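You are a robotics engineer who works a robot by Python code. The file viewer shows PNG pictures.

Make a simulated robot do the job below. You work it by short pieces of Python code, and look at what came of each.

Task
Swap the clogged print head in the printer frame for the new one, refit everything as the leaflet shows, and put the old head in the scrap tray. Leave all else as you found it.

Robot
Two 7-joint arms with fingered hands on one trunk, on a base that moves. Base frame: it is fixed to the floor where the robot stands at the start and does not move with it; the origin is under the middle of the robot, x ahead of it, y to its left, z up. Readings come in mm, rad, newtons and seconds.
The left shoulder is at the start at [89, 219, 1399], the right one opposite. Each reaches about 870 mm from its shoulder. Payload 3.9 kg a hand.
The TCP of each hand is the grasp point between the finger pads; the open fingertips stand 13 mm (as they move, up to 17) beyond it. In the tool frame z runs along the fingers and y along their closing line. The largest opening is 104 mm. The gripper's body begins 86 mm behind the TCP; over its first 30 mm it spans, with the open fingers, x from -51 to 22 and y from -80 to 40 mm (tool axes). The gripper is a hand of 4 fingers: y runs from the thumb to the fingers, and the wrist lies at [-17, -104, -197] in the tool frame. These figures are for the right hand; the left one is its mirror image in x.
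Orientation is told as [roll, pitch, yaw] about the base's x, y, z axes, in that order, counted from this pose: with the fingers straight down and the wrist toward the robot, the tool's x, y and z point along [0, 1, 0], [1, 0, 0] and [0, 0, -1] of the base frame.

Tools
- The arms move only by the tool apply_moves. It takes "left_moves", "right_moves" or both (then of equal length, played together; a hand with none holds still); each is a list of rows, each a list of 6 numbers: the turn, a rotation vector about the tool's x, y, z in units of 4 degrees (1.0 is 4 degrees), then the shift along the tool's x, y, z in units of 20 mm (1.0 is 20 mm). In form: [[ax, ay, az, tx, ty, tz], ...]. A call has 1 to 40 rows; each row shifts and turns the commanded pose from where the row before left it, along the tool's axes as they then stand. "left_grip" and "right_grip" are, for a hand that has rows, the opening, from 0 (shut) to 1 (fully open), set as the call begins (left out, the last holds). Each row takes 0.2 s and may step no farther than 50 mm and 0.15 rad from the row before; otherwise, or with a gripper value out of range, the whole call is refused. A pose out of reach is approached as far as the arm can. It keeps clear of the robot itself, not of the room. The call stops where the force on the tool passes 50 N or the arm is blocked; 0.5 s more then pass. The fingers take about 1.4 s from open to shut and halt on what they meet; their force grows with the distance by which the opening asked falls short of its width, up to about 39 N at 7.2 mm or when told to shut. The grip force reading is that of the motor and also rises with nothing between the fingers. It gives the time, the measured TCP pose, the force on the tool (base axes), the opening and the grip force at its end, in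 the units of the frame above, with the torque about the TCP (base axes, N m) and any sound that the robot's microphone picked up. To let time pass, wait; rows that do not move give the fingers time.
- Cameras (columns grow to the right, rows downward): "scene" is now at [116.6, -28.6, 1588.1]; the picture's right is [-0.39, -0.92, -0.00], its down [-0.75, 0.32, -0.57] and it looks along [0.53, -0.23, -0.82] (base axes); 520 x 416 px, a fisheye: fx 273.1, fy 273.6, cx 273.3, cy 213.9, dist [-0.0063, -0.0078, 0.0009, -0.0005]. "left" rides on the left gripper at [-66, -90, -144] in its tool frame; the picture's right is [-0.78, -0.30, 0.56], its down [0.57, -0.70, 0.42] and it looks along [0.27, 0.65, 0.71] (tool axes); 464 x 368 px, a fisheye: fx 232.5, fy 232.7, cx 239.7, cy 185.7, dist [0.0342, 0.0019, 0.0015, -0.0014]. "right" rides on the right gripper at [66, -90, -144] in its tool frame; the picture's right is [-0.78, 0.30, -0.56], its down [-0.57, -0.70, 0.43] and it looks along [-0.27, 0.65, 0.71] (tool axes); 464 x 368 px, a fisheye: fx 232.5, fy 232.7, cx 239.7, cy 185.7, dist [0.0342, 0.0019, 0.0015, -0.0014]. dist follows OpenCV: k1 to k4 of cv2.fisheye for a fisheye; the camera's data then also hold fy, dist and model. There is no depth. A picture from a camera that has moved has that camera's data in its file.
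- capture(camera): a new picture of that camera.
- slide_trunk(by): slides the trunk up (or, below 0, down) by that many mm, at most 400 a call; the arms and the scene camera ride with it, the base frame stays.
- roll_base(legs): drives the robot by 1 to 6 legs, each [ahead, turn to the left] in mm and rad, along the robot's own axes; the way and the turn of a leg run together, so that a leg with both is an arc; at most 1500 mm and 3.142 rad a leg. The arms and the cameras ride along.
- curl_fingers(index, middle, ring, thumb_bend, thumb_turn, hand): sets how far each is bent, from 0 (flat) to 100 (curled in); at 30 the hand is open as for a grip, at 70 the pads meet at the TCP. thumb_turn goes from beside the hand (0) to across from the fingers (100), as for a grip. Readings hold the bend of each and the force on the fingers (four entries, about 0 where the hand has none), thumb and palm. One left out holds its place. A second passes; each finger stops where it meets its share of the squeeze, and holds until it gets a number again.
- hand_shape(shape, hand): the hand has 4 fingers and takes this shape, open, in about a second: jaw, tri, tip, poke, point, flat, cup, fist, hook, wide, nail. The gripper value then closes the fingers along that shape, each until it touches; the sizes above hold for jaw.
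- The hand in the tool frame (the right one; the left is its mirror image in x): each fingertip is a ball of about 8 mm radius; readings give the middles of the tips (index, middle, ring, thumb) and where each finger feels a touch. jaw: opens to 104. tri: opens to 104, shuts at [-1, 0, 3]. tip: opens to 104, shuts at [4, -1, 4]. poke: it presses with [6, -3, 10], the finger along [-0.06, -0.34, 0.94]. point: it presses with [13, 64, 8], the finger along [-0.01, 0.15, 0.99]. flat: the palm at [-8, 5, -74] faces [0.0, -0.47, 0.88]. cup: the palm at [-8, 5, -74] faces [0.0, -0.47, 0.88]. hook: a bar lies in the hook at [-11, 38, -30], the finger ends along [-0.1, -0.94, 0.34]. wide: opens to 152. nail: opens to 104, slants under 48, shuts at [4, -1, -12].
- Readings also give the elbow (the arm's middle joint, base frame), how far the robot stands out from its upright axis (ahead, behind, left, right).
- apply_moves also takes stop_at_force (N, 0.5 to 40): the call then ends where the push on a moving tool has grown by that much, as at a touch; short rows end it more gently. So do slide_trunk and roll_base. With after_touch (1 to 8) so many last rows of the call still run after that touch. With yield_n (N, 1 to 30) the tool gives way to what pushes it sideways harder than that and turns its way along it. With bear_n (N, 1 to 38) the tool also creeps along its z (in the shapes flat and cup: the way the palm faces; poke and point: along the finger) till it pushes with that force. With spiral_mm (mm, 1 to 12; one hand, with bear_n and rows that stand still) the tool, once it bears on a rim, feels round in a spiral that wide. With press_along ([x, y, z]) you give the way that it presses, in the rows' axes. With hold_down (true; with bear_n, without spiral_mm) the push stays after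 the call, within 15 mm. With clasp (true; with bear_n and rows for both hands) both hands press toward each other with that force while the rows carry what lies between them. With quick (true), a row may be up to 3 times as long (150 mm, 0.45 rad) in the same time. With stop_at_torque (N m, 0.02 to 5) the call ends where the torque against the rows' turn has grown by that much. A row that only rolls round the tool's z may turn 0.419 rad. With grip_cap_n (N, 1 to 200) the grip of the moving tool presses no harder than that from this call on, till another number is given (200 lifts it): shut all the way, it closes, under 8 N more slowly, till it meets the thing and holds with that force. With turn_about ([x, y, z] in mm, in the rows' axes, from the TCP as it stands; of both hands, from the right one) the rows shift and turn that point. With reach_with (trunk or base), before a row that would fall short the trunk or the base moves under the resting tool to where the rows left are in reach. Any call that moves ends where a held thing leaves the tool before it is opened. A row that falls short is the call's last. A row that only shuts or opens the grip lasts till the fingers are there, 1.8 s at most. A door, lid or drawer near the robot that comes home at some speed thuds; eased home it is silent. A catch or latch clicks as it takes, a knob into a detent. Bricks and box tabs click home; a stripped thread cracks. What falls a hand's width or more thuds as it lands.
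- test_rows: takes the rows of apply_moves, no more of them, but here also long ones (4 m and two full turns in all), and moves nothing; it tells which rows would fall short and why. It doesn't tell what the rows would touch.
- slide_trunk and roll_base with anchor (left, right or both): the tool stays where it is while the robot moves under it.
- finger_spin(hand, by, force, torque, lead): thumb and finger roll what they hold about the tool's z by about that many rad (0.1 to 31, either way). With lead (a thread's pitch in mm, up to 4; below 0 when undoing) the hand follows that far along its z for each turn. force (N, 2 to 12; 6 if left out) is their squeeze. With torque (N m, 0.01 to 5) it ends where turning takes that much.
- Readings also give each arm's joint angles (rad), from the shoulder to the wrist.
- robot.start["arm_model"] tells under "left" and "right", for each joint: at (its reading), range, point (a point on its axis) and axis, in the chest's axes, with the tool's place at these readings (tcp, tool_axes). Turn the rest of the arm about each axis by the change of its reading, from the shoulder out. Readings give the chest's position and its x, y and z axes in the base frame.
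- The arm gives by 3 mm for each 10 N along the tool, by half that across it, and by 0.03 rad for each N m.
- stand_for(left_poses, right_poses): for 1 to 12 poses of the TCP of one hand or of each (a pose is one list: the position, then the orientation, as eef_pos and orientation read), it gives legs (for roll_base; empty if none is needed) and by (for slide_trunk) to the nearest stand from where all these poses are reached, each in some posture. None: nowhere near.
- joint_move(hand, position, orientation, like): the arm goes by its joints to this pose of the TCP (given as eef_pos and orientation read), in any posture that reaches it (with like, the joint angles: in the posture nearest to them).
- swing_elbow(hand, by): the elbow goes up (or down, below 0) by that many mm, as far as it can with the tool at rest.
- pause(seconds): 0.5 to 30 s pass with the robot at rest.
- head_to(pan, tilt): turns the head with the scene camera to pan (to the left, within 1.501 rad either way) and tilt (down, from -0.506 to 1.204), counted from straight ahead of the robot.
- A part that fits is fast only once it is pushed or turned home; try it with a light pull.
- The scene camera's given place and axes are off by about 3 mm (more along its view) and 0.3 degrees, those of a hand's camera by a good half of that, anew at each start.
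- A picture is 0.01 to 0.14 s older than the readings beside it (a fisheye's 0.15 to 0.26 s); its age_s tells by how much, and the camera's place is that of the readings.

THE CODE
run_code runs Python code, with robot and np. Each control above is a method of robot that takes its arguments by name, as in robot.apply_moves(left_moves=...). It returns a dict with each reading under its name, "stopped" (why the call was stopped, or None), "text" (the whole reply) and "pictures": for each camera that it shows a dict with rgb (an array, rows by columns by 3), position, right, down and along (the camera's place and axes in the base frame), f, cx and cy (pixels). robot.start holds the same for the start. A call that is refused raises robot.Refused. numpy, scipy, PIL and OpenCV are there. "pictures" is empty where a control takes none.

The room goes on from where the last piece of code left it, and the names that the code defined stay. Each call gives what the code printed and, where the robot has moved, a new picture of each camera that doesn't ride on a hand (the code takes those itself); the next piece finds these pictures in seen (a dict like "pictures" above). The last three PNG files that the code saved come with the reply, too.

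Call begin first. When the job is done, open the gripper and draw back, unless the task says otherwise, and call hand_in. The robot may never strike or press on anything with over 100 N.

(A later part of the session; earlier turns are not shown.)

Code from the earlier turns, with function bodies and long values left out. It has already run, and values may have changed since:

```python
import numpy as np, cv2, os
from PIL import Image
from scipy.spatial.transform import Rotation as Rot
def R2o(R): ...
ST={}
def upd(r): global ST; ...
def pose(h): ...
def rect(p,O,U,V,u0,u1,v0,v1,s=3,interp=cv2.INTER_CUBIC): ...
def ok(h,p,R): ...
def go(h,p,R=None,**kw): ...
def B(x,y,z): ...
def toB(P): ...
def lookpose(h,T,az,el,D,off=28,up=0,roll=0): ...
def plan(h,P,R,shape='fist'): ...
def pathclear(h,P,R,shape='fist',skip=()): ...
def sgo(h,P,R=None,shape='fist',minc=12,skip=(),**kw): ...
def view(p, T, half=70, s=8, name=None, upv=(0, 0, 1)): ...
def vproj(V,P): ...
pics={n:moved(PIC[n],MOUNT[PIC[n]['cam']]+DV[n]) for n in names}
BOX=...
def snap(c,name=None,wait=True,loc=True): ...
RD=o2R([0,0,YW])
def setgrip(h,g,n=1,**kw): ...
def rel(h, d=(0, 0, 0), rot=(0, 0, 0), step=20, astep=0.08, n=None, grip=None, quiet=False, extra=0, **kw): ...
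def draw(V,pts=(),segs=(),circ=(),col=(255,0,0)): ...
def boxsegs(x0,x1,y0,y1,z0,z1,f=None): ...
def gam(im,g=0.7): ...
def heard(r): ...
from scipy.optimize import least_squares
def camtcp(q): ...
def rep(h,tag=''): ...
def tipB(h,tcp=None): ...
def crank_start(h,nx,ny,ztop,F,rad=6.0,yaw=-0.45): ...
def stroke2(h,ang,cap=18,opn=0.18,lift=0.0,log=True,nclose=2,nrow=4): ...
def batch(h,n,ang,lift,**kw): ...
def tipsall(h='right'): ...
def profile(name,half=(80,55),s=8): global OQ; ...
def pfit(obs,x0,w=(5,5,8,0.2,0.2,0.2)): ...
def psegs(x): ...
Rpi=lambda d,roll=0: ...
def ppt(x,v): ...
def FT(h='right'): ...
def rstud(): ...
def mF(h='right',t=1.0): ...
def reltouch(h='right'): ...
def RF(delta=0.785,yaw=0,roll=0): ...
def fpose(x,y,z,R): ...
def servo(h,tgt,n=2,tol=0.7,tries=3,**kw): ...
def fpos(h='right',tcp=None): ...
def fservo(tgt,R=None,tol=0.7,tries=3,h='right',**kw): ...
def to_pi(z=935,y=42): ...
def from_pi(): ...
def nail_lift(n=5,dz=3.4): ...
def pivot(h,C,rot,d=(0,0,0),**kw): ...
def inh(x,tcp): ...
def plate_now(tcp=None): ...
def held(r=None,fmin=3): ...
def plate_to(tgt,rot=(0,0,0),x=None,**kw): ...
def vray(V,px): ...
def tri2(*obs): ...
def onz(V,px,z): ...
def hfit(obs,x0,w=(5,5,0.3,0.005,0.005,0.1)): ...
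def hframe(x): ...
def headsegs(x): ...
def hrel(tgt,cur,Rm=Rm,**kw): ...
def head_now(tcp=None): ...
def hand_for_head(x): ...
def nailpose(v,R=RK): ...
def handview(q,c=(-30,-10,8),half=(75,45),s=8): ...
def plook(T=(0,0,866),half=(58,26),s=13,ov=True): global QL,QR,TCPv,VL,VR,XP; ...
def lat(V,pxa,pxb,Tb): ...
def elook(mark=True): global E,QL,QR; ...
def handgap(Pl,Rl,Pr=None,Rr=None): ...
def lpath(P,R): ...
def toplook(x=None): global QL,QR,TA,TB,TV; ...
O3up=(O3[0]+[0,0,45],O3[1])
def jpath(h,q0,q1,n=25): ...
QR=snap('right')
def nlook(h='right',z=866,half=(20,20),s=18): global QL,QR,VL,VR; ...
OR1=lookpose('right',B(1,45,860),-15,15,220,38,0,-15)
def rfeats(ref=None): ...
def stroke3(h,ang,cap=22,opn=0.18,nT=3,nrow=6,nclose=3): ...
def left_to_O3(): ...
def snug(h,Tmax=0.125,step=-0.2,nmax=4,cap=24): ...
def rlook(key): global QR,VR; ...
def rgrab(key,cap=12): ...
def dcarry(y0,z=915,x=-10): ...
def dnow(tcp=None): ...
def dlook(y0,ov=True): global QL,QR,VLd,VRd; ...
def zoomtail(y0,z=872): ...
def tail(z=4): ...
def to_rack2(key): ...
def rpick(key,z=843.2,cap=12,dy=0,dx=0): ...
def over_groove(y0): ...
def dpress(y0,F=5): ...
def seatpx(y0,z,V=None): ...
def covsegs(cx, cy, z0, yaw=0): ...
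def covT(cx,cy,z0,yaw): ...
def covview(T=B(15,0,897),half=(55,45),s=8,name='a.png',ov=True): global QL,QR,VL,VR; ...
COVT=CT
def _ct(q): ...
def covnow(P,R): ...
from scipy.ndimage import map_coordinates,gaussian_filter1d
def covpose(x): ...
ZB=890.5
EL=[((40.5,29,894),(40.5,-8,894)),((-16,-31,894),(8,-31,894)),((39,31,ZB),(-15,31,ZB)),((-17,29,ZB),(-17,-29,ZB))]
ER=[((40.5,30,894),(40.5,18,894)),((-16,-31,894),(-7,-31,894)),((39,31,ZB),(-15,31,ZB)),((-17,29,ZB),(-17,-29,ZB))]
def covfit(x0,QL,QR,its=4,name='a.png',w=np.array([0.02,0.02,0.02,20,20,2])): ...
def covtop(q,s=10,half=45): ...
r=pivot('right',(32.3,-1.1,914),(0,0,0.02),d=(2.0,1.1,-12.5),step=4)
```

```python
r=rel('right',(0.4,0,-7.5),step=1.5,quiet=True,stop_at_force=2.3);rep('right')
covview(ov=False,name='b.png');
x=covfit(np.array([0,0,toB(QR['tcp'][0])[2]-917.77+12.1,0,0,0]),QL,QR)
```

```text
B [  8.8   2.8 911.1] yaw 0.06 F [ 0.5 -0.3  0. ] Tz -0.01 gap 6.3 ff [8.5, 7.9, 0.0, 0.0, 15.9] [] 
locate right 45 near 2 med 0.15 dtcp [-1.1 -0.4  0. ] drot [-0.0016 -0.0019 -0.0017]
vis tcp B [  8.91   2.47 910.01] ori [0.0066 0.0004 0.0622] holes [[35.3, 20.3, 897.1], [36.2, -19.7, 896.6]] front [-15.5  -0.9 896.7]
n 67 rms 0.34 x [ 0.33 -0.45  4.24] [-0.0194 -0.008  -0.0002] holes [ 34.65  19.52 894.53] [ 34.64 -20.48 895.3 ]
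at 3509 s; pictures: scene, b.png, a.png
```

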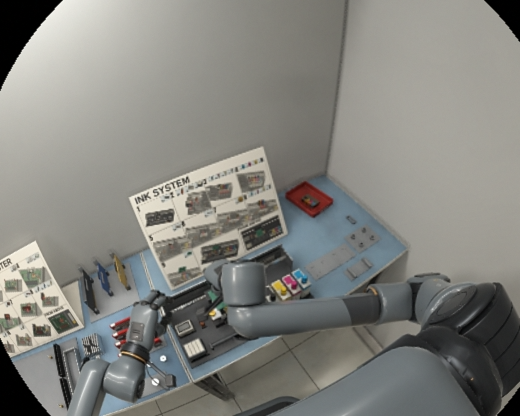

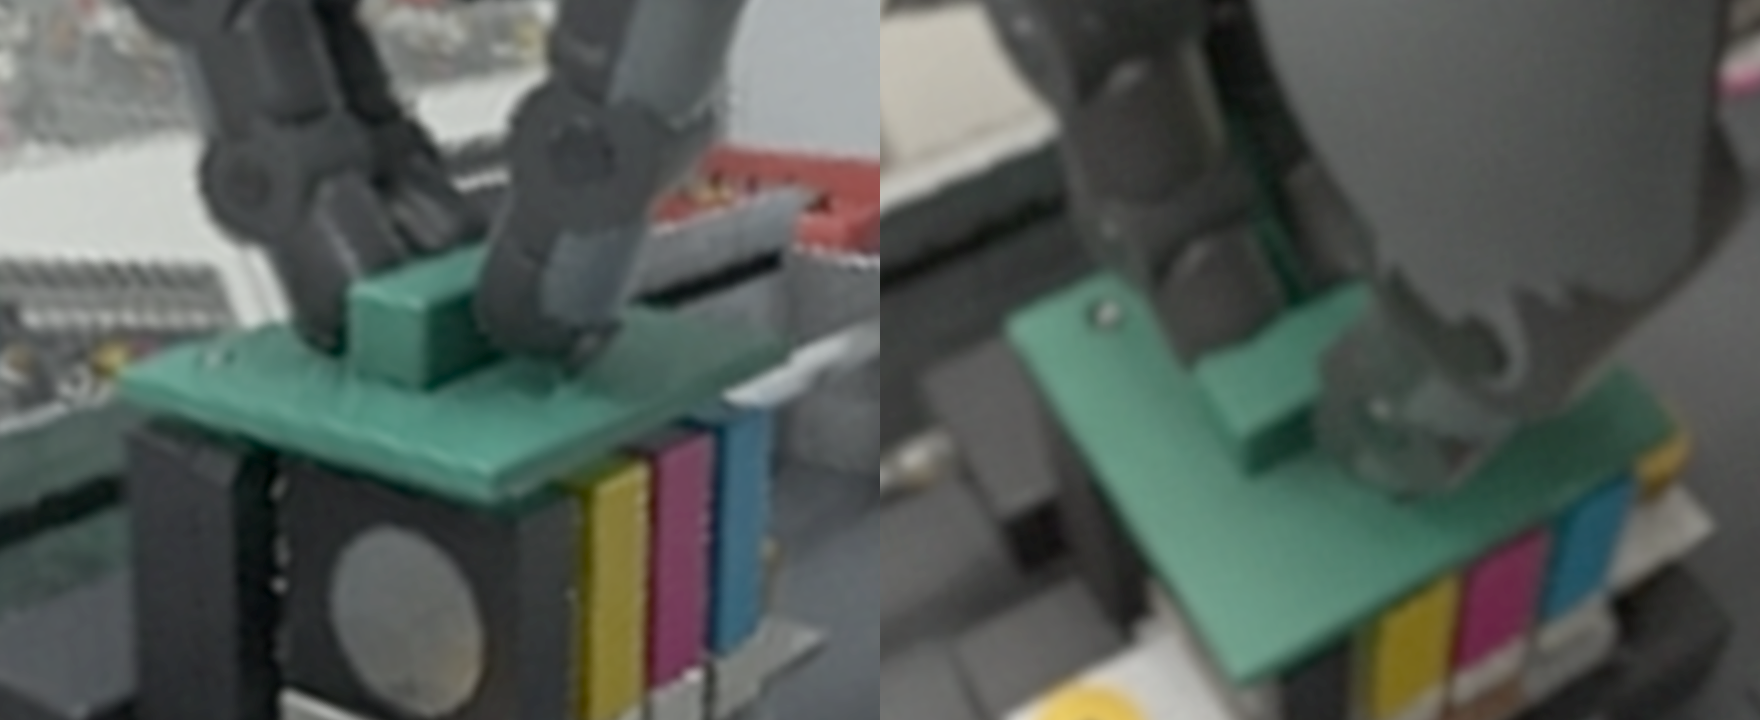

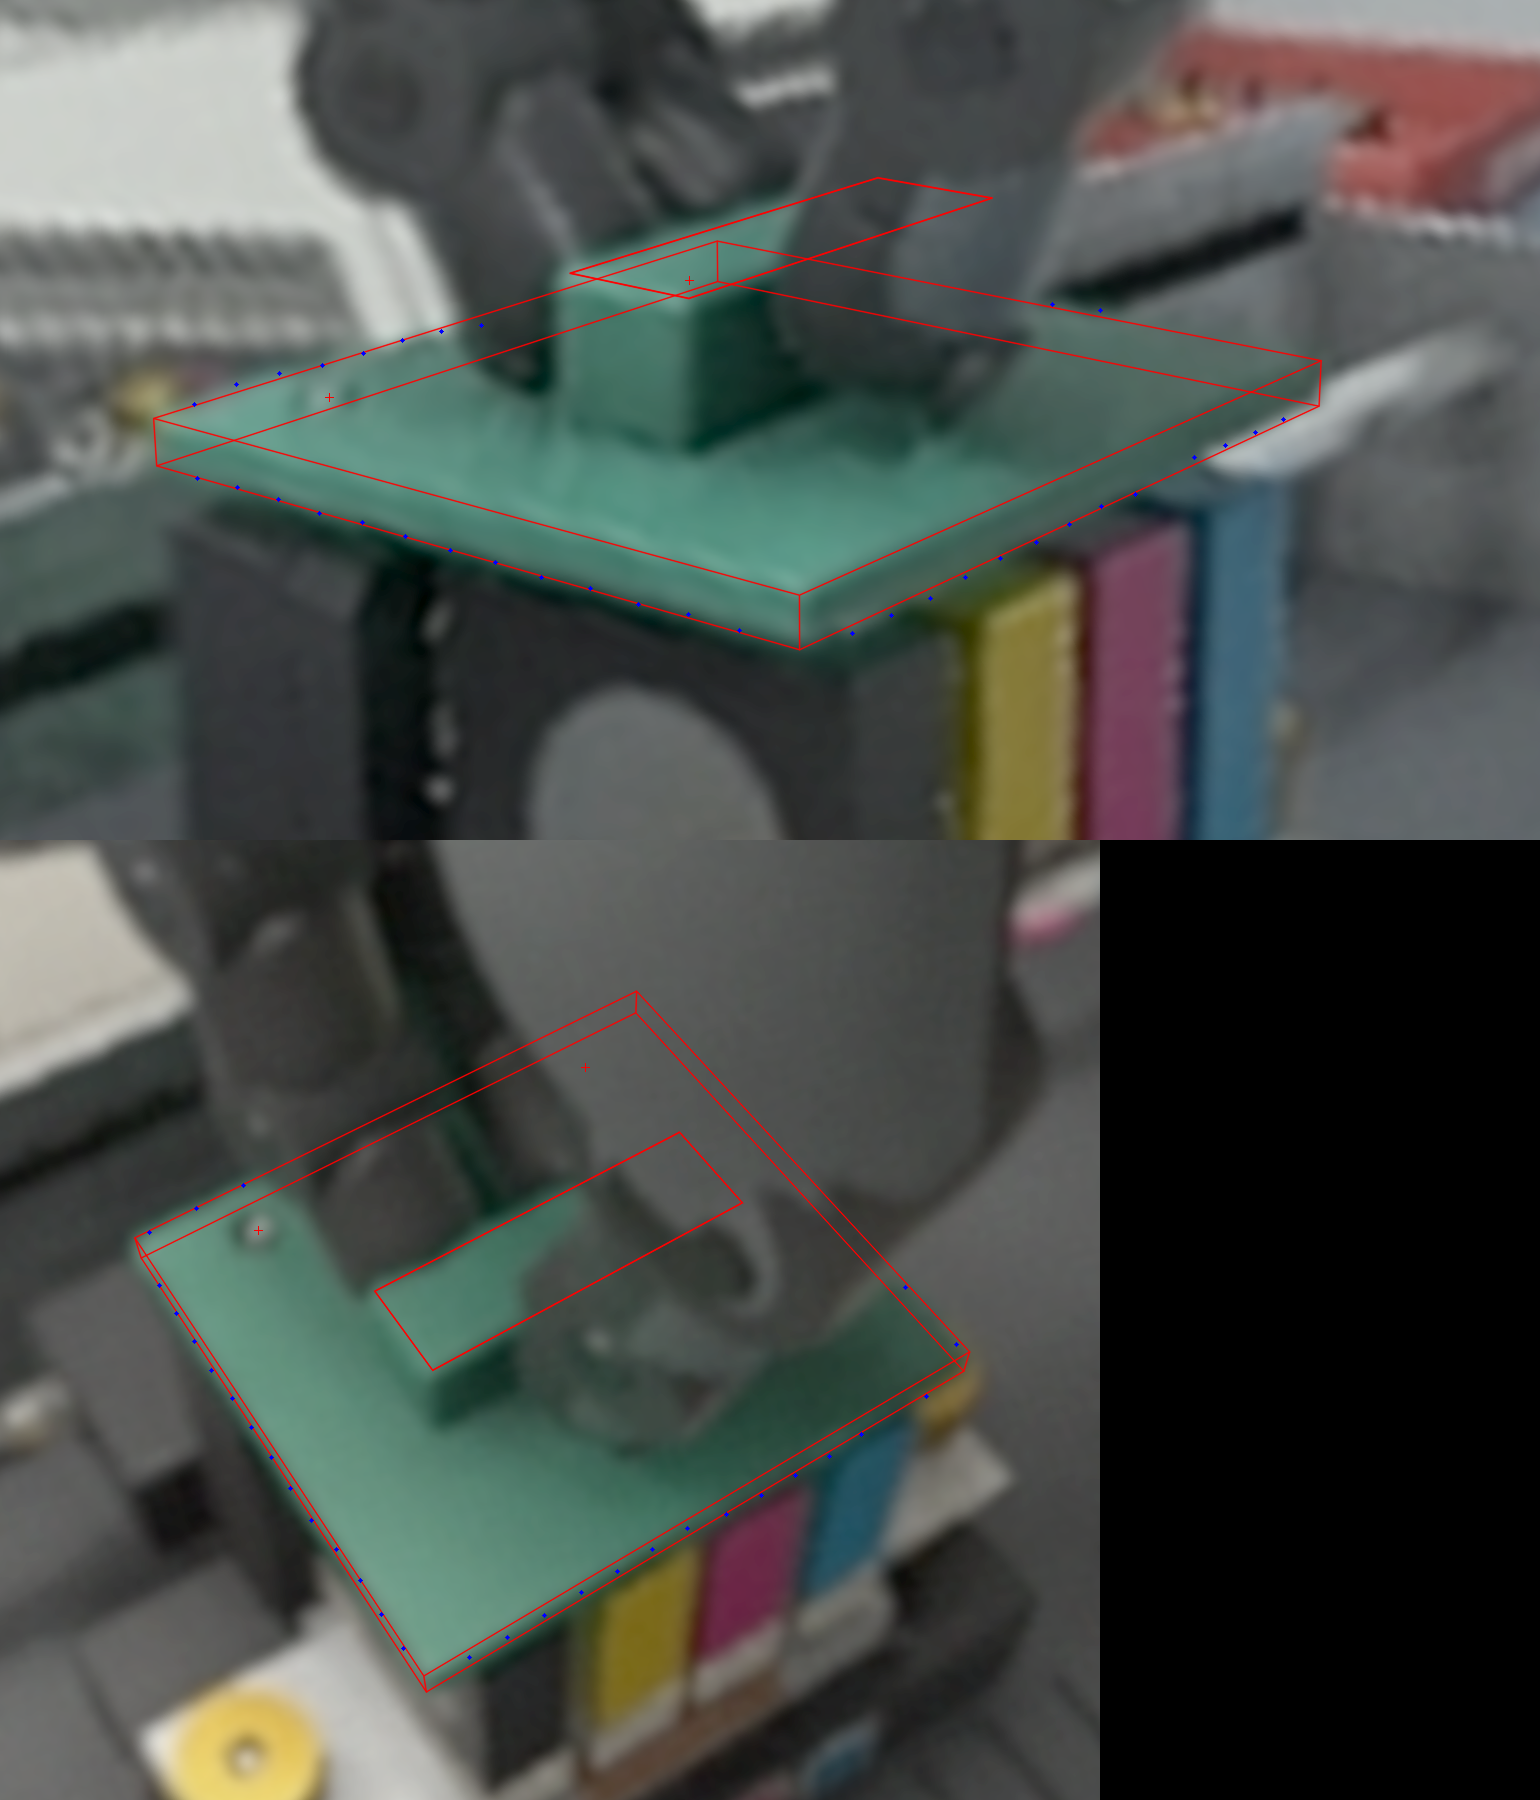

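```python
for F in (3,6):
    r=upd(robot.apply_moves(right_moves=[[0]*6]*8,bear_n=F));rep('right');print(heard(r),ST['right_mean force'])
    if heard(r): break
covview(ov=False,name='b.png');
x=covfit(np.array([0,0,0.3,0,0,0]),QL,QR)
```

```text
B [  9.8   2.2 905.8] yaw 0.06 F [ 2.  -1.8  2.8] Tz 0.0 gap 6.9 ff [9.2, 7.6, 0.0, 0.1, 17.8] ['heard: snap'] 
['heard: snap'] [0.93, -1.16, 1.82]
locate right 46 near 2 med 0.15 dtcp [-1.8 -1.5  0.4] drot [-0.001 -0.001 -0.002]
vis tcp B [  9.36   2.1  906.27] ori [0.0067 0.0005 0.0604] holes [[35.8, 19.9, 893.4], [36.6, -20.1, 892.8]] front [-15.1  -1.2 892.9]
n 69 rms 0.38 x [ 0.82 -0.98  0.64] [-0.004  -0.0119  0.0107] holes [ 34.93  19.25 891.32] [ 35.35 -20.75 891.48]
at 3511 s; pictures: scene, b.png, a.png
```

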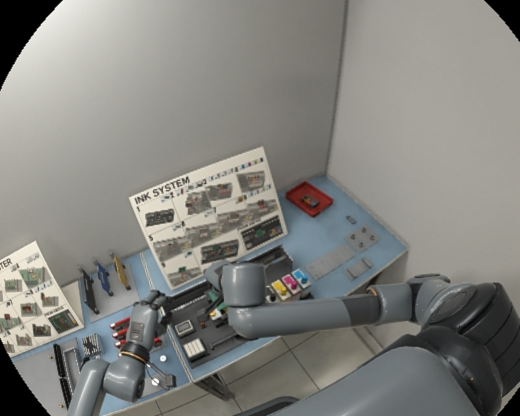

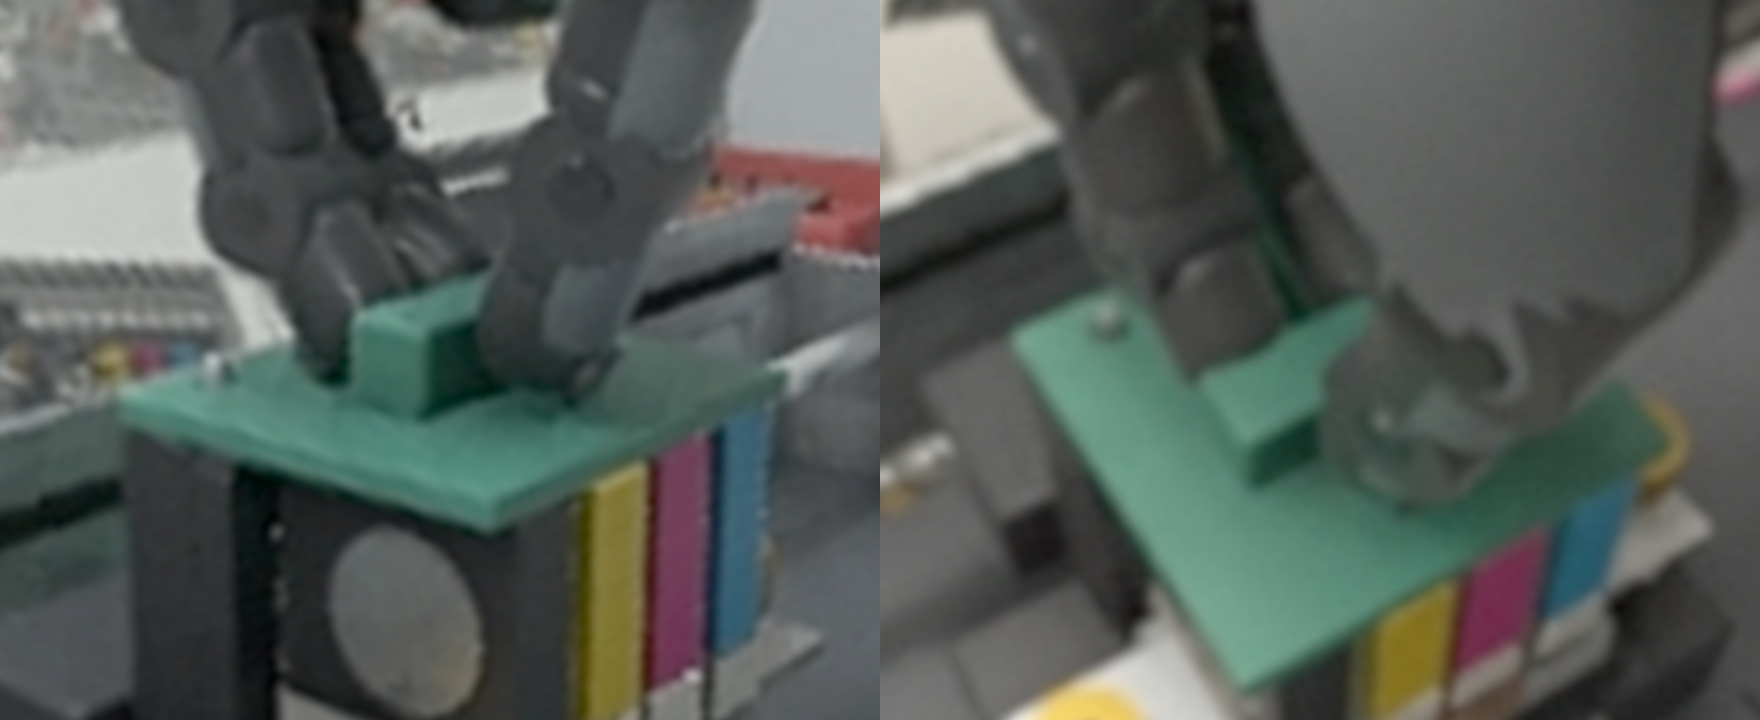

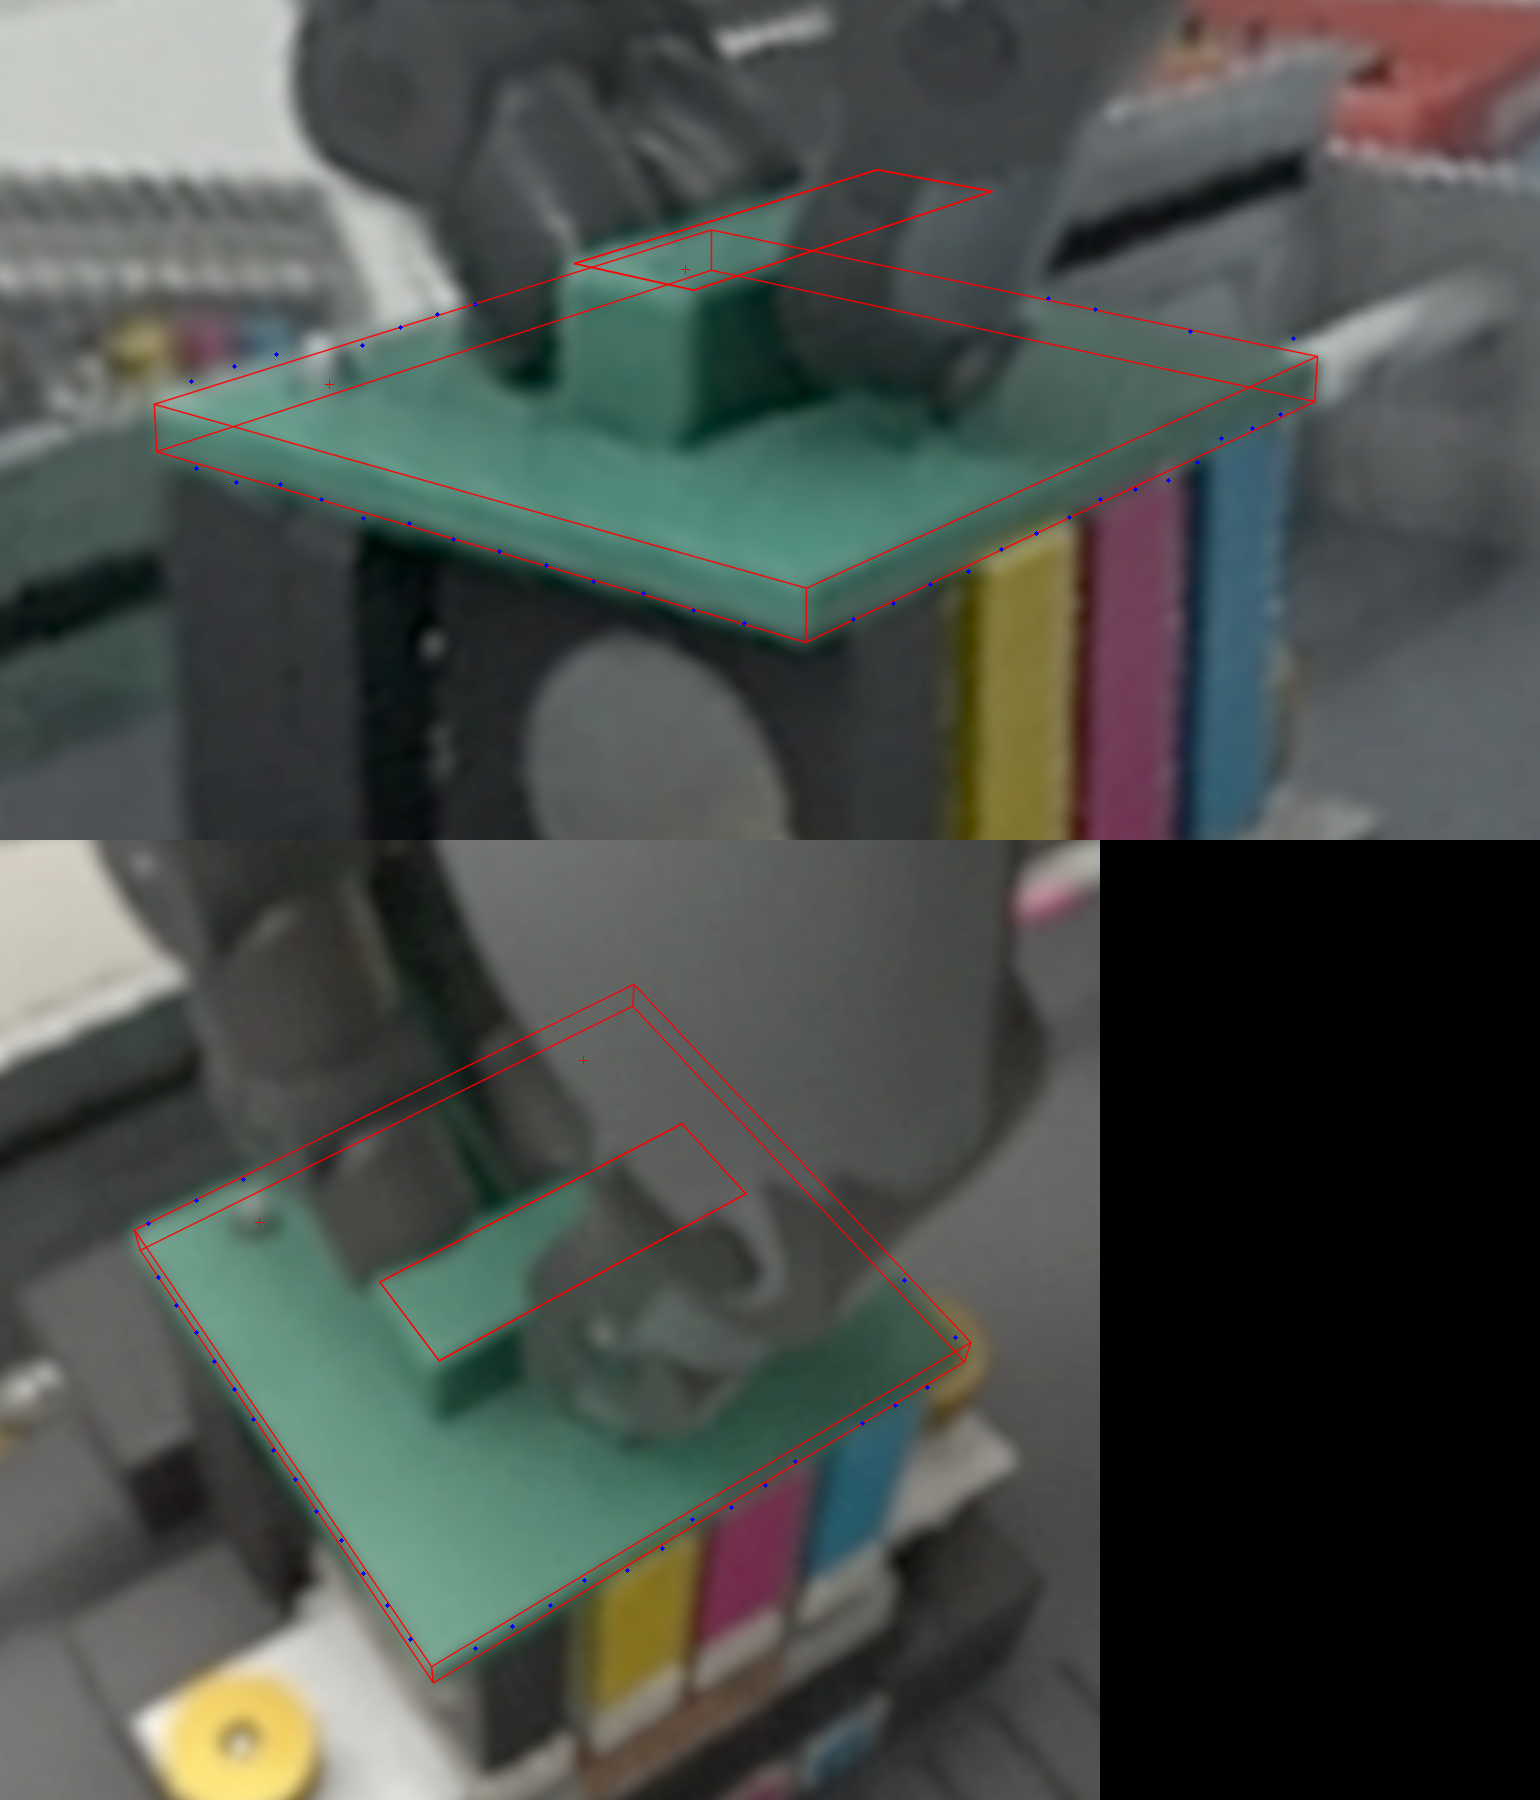

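```python
r=upd(robot.apply_moves(right_moves=[[0]*6]*6,bear_n=6));rep('right');print(heard(r),ST['right_mean force'])
r=setgrip('right',0.2,5);rep('right');print(heard(r))
r=rel('right',(0,0,8),step=3,quiet=True);rep('right');print(heard(r))
r=rel('right',(0,0,50),step=12,quiet=True);rep('right');print(heard(r))
covview(ov=False,name='b.png');
pics['cover_on_O3']=QL;pics['cover_on_R']=QR
x=covfit(np.array([0,0,0.3,0,0,0]),QL,QR)
```

```text
B [  9.7   2.2 905.7] yaw 0.06 F [ 0.8 -2.   5.5] Tz -0.03 gap 6.9 ff [9.5, 7.7, 0.0, 0.1, 21.2] [] 
[] [1.54, -2.18, 5.67]
 B [  9.9   2.2 905.8] yaw 0.06 F [0.7 0.1 0.8] Tz 0.02 gap 20.4 ff [0.0, 0.3, 0.0, 0.1, 0.4] [] 
[]
 B [  9.2   3.2 911.7] yaw 0.06 F [ 0.  -0.7  0.6] Tz 0.02 gap 20.4 ff [0.0, 0.1, 0.0, 0.0, 0.0] [] 
[]
 B [  7.6   5.7 961.2] yaw 0.06 F [0.4 0.3 0.4] Tz -0.02 gap 20.4 ff [0.2, 0.1, 0.0, 0.1, 0.0] [] 
[]
locate right 39 near 2 med 0.14 dtcp [-1.6 -0.7 -0.8] drot [-0.002  -0.0001 -0.0017]
vis tcp B [  8.46   3.8  961.32] ori [0.0069 0.0016 0.0608] holes [[34.8, 21.6, 948.4], [35.7, -18.4, 947.9]] front [-16.    0.5 948. ]
n 69 rms 0.32 x [ 1.11 -0.76  0.82] [-0.0053 -0.0178  0.0152] holes [ 35.13  19.57 891.61] [ 35.73 -20.42 891.83]
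at 3518 s; pictures: scene, b.png, a.png
```

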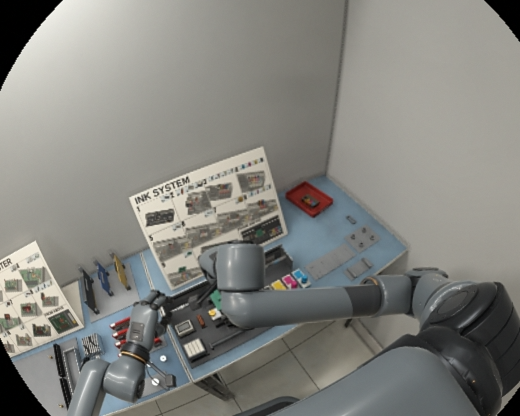

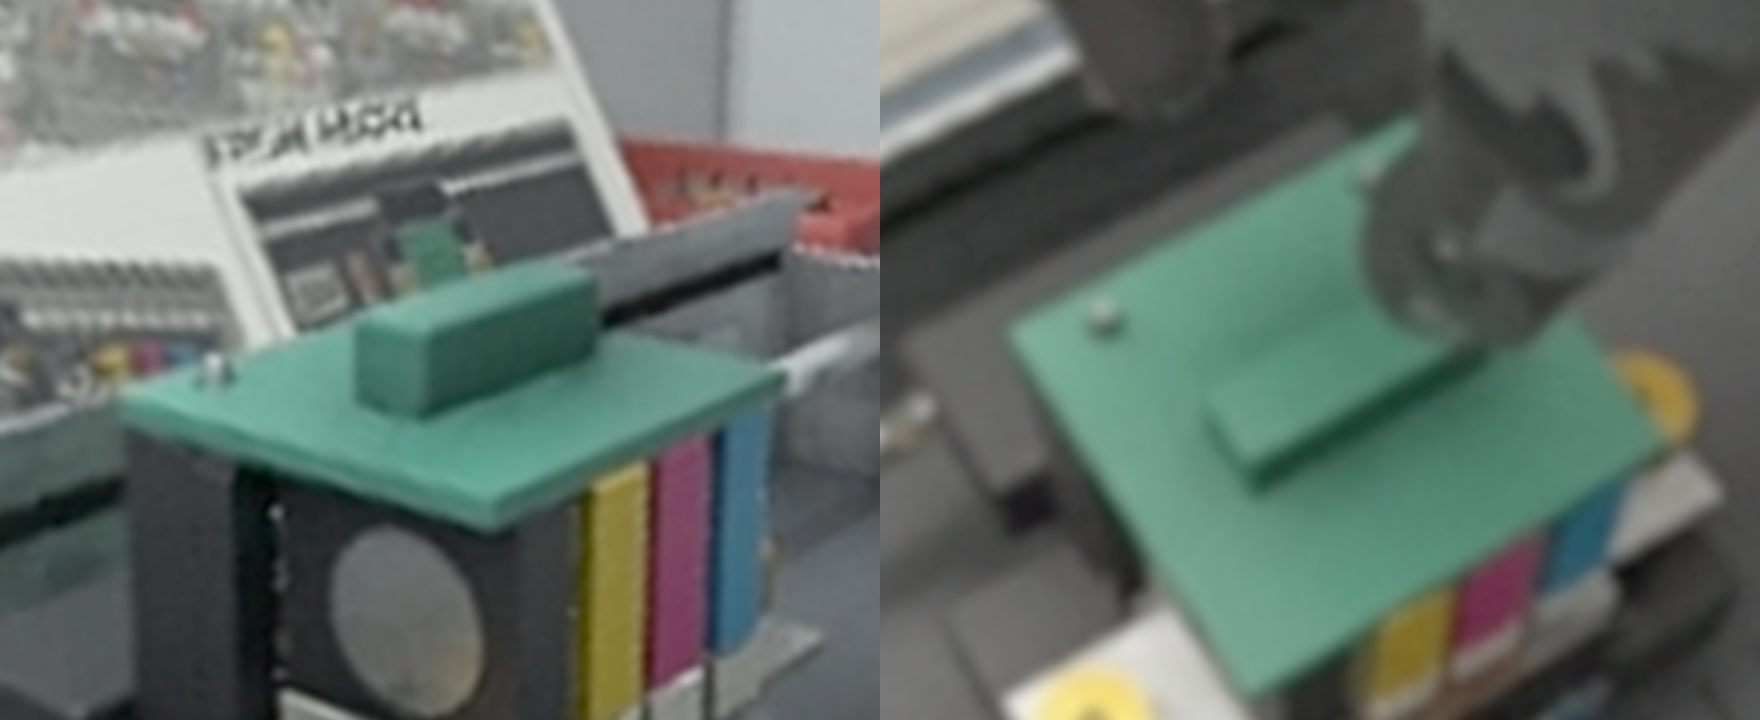

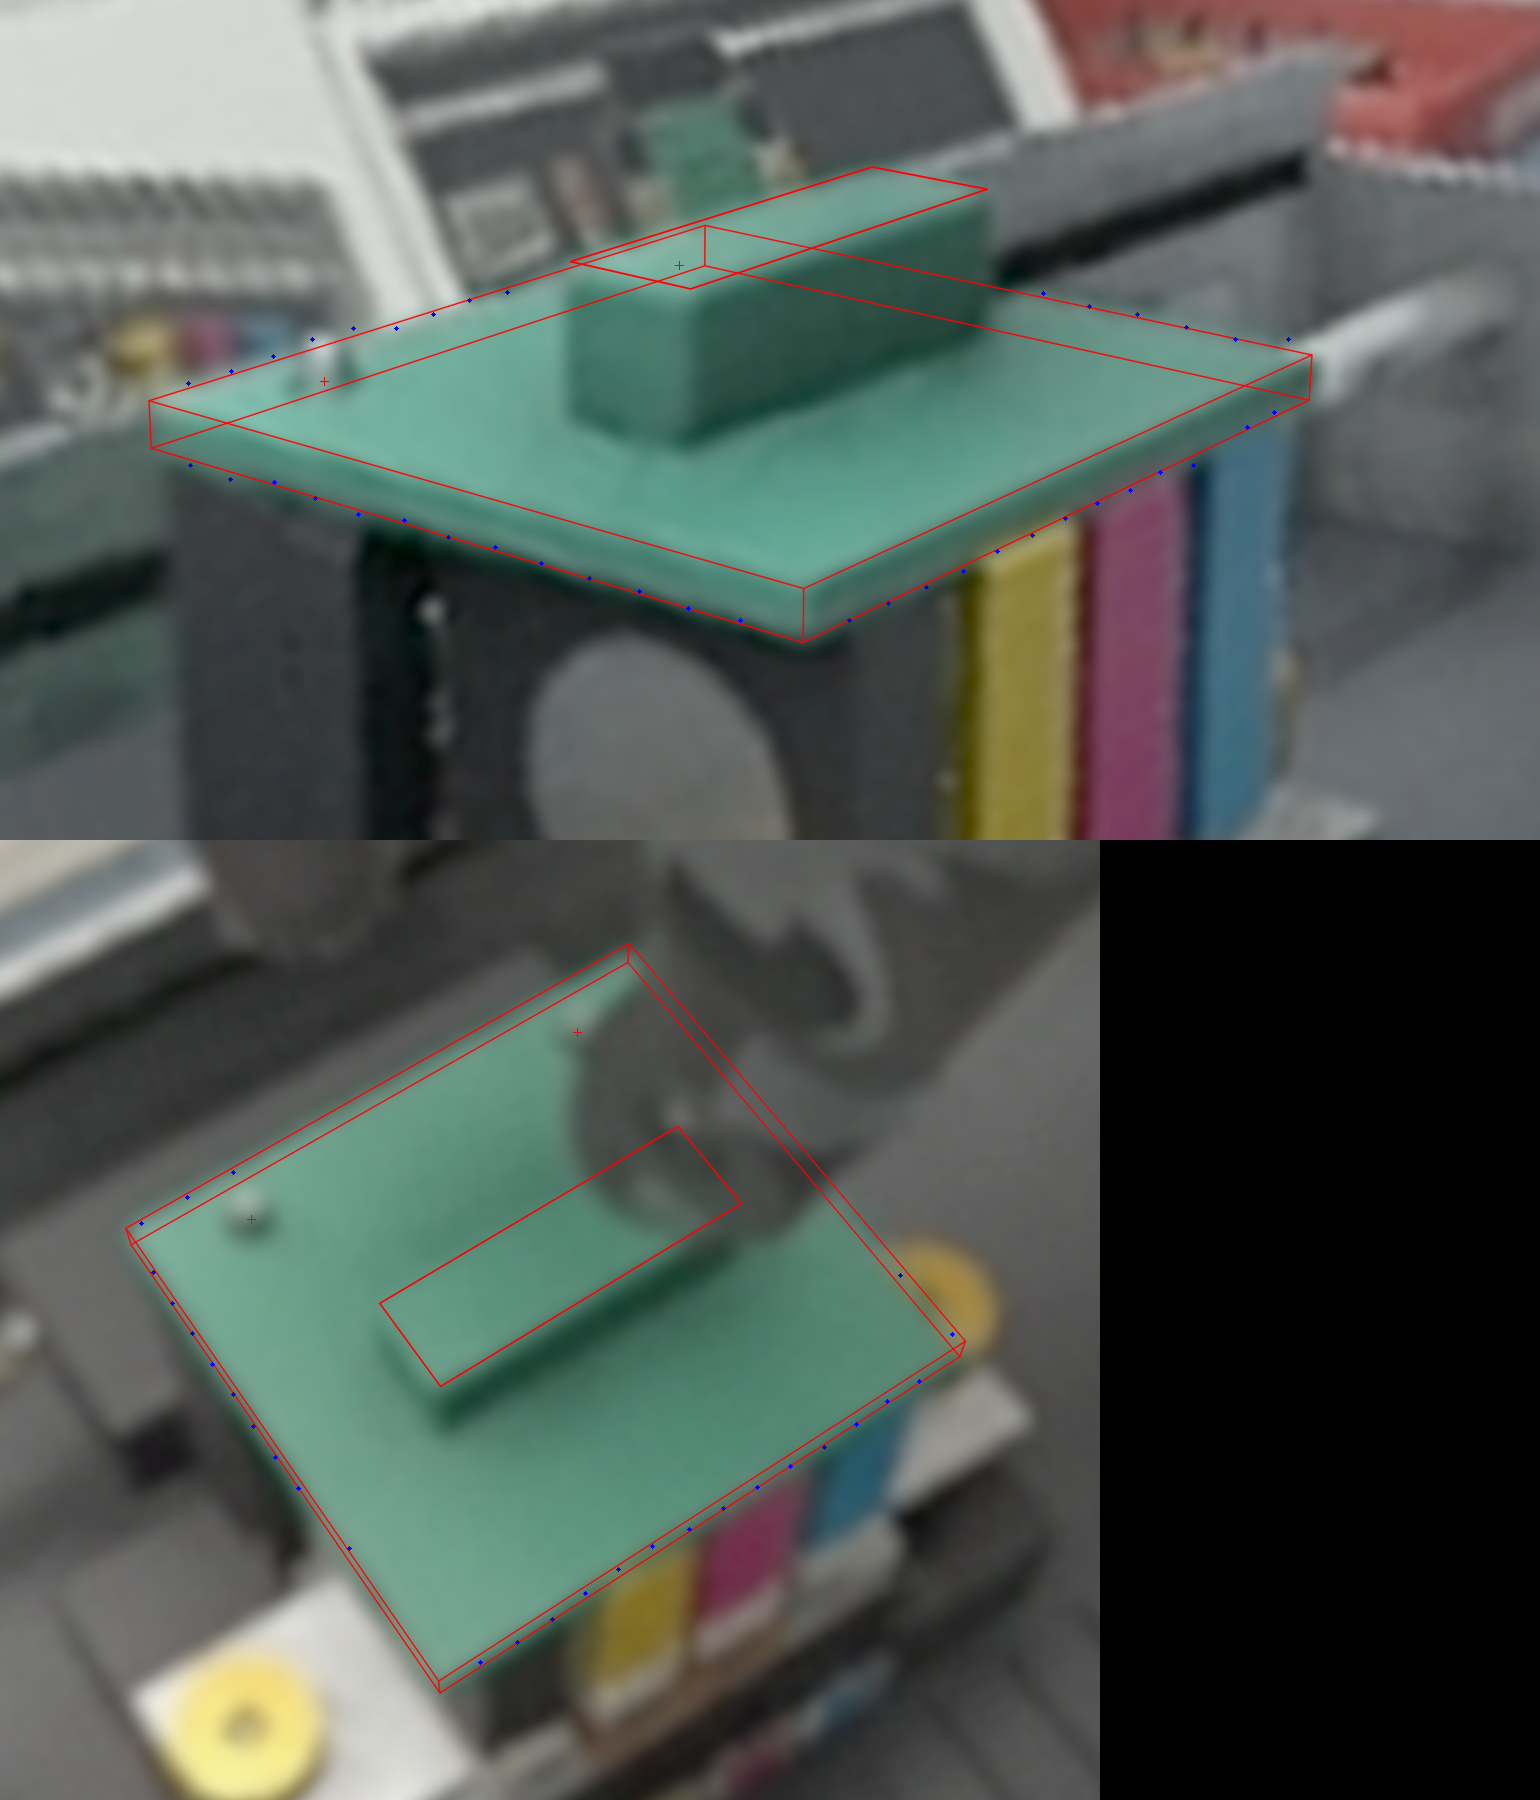

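```python
r=sgo('right',B(20,-60,990),RD,quiet=True);r=sgo('right',B(60,-260,1010),RD,quiet=True);rep('right');print(ST['right_joint angles'])
for k in ['c1','c2','c3','la0','la3','l4']:
    q=pics[k];P,R=camtcp(q);print(k,q['cam'],toB(P).round(),R2o(R).round(2),toB(q['position']).round())
print(BOX)
print(ST['left_joint angles'],toB(O3up[0]) if isinstance(O3up,(tuple,list)) else O3up)
```

```text
B [  62.4 -259.2 1011.3] yaw 0.0 F [ 0.1 -0.2  1.1] Tz -0.01 gap 20.4 ff [0.1, 0.0, 0.0, 0.1, 0.0] [] 
[0.063, 1.222, -0.278, 2.178, 0.782, -1.07, 0.674]
c1 left [-20.  92. 923.] [0.07 0.25 0.42] [ -44.    1. 1078.]
c2 left [-51.  91. 894.] [-0.09 -0.3   0.42] [-154.   -3. 1010.]
c3 left [-90.  56. 880.] [-0.18 -0.55  0.98] [-156.  -90.  965.]
la0 left [-81.  40. 915.] [-0.1  -0.46  0.57] [-186.  -74. 1009.]
la3 left [ -7.  83. 955.] [-0.21 -0.26  0.22] [-127.   31. 1081.]
l4 left [-25.  98. 932.] [ 0.01 -0.01  0.1 ] [-113.   28. 1075.]
{'table': (-130, 420, -700, 900, 801), 'frame': (-100, 110, -230, 170, 811), 'back': (78, 95, -230, 165, 882), 'tanks': (-68, 0, -220, -88, 908), 'carr': (-25, 80, -54, 54, 899), 'left': (-90, 35, 70, 165, 840), 'other': (-130, 400, 170, 900, 845), 'sideL': (30, 95, 150, 165, 862), 'sideR': (30, 95, -228, -215, 862)}
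[-0.241, 0.749, -0.428, 2.004, -2.876, -0.007, -2.756] [ 35.95538929 141.15650979 963.31700175]
at 3521 s; pictures: scene
```

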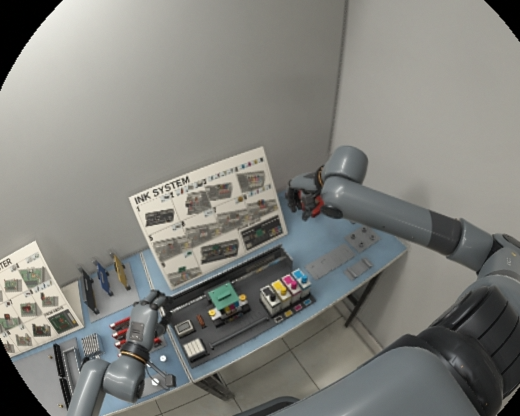

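```python
BOX['carr']=(-25,80,-54,54,907)
print(lpath(*O3up))
go('left',*O3up,step=15,quiet=True);rep('left');print(ST['left_joint angles'])
Pl4,Rl4=camtcp(pics['l4']);Pc1,Rc1=camtcp(pics['c1']);Pc2,Rc2=camtcp(pics['c2'])
for P,R in [(Pl4+[0,0,30],Rl4),(Pc1+[0,0,10],Rc1),(Pc2+[0,0,10],Rc2)]:
    plan('left',P,R);print(lpath(P,R),ok('left',P,R))
```

```text
(('back', 63), 330)
 B [ 35.6 141.9 962.4] yaw -0.52 F [-0.8  0.4 -0.1] Tz -0.02 gap 17.5 ff [0.0, 0.0, 0.0, 0.0, 0.0] [] 
[-0.257, 0.792, -0.365, 2.129, -2.831, 0.089, -2.754]
[510.  31. 962.] [ 0.01 -0.01  0.1 ] ('carr', 69) ik 0.0 [ 1.81  0.69 -1.93  2.15 -2.25  1.22 -0.97] mg 0.36 4 elb [ 464.  279. 1393.]
left hand would fall short: row 3, 4, 5, 6, 7 (row 3: joint 5, 7 at its end (1 is at the shoulder); short by 9.0 mm and 0.105 rad; another posture of the arm reaches the last pose; with reach_with the robot looks for a place from which the rows are in reach)
(('carr', 69), 194) False
[515.  26. 933.] [0.07 0.25 0.42] ('carr', 37) ik 0.0 [ 1.63  0.67 -1.83  1.88 -1.94  1.25 -1.1 ] mg 0.63 4 elb [ 471.  289. 1344.]
left hand would fall short: row 3, 4, 5, 6, 7, 8, 9, 10 (row 3: joint 5, 7 at its end (1 is at the shoulder); short by 5.0 mm and 0.07 rad; another posture of the arm reaches the last pose; with reach_with the robot looks for a place from which the rows are in reach)
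(('carr', 37), 156) False
[484.  22. 904.] [-0.09 -0.3   0.42] ('carr', 24) ik 10.3 [-0.79  0.   -0.34  2.2  -2.86  0.44 -3.  ] mg 0.0 5 elb [ -18.  193. 1066.]
left hand would fall short: row 2, 3, 4, 5, 6, 7, 8 (row 2: joint 5, 7 at its end (1 is at the shoulder); short by 5.0 mm and 0.035 rad; another posture of the arm reaches the last pose; with reach_with the robot looks for a place from which the rows are in reach)
(('carr', 24), 217) False
at 3522 s; pictures: scene
```

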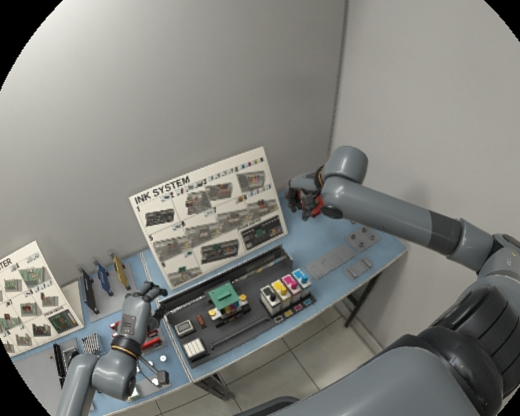

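```python
print(toB(OR1[0]).round(),R2o(OR1[1]).round(2))
cands={}
for az,el,D,off in [(0,35,210,28),(0,45,220,28),(10,40,220,28),(0,55,230,28),(0,70,230,28)]:
    P,R=lookpose('right',B(5,0,875),az,el,D,off);cands[(az,el)]=(P,R)
    print(az,el,toB(P).round(),end=' ');plan('right',P,R);print('   ',pathclear('right',P,R),round(handgap(*pose('left'),P,R)),ok('right',P,R))
```

```text
[-103.  -45.  874.] [ 0.41 -0.81 -0.84]
0 35 [-40. -89. 900.] [ 513. -156.  900.] [ 0.15 -0.47 -0.23] ('tanks', 7) ik 0.0 [-0.36  0.75 -0.81  2.14 -0.96 -0.94  1.69] mg 0.37 4 elb [  89. -402. 1076.]
    ('tanks', 7) 138 True
0 45 [-42. -89. 914.] [ 511. -157.  914.] [ 0.09 -0.3  -0.21] ('tanks', 25) ik 0.0 [-0.38  0.62 -0.73  2.26 -0.67 -1.04  1.27] mg 0.25 4 elb [  79. -371. 1057.]
    ('tanks', 25) 137 True
10 40 [-29. -97. 910.] [ 525. -163.  910.] [ 0.12 -0.38 -0.04] ('tanks', 19) ik 0.0 [-0.28  0.92 -0.78  2.23 -0.68 -0.83  1.53] mg 0.29 4 elb [ 117. -440. 1104.]
    ('tanks', 19) 166 True
0 55 [-40. -89. 930.] [ 513. -156.  930.] [ 0.04 -0.13 -0.2 ] ('tanks', 37) ik 0.0 [-0.38  0.34 -0.63  2.32 -0.47 -1.24  0.84] mg 0.19 4 elb [  78. -299. 1025.]
    ('tanks', 37) 144 True
0 70 [-24. -89. 940.] [ 528. -155.  940.] [-0.04  0.12 -0.19] ('tanks', 41) ik 0.0 [-0.15  0.17 -0.53  2.24 -0.28 -1.64  0.63] mg 0.27 4 elb [ 152. -258. 1003.]
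    ('tanks', 41) 149 True
at 3522 s; pictures: scene
```

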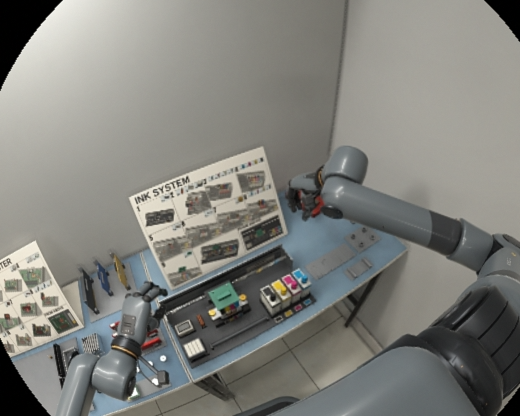

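```python
q=snap('right');pics['final_tray']=q
Image.fromarray(cv2.resize(gam(q['rgb'],0.8),None,fx=2.5,fy=2.5,interpolation=cv2.INTER_CUBIC)).save('b.png')
P,R=cands[(0,45)]
sgo('right',B(10,-150,985),R,quiet=True);rep('right');print(ST['right_joint angles'])
sgo('right',P+[0,0,32],R,step=15,quiet=True);rep('right');print(ST['right_joint angles'])
q=snap('right');pics['final_front']=q;print(toB(q['position']))
T=B(0,0,862)
Vs=[view(pics['la3'],T,(70,62),6),view(pics['c2'],T,(70,62),6),view(q,T,(70,62),6)]
Vs=[view(pics['c2'],T,(70,62),6.5),view(q,T,(70,62),6.5)]
Image.fromarray(np.hstack([gam(V['im'],0.7) for V in Vs])).save('a.png')
Image.fromarray(cv2.resize(gam(q['rgb'],0.8),None,fx=2.5,fy=2.5,interpolation=cv2.INTER_CUBIC)).save('c.png')
```

```text
locate right 60 near 2 med 0.17 dtcp [-0.4  1.1 -1.4] drot [-0.0031 -0.0021 -0.0033]
 B [   8.8 -146.   983.5] yaw -0.31 F [-0.5  0.2 -0.7] Tz 0.02 gap 20.4 ff [0.0, 0.1, 0.0, 0.0, 0.1] [] 
[-0.187, 0.85, -0.579, 2.379, -0.286, -1.159, 1.237]
 B [-43.  -92.3 946.2] yaw -0.31 F [ 0.5 -0.1 -0.7] Tz 0.01 gap 20.4 ff [0.0, 0.1, 0.1, 0.0, 0.0] [] 
[-0.291, 0.763, -0.78, 2.374, -0.581, -1.171, 1.335]
locate right 64 near 6 med 0.19 dtcp [-0.9 -0.4  0.6] drot [-0.0003  0.0015 -0.0025]
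[-151.44029844   -3.22133169 1065.85208089]
at 3526 s; pictures: scene, b.png, a.png, c.png
```

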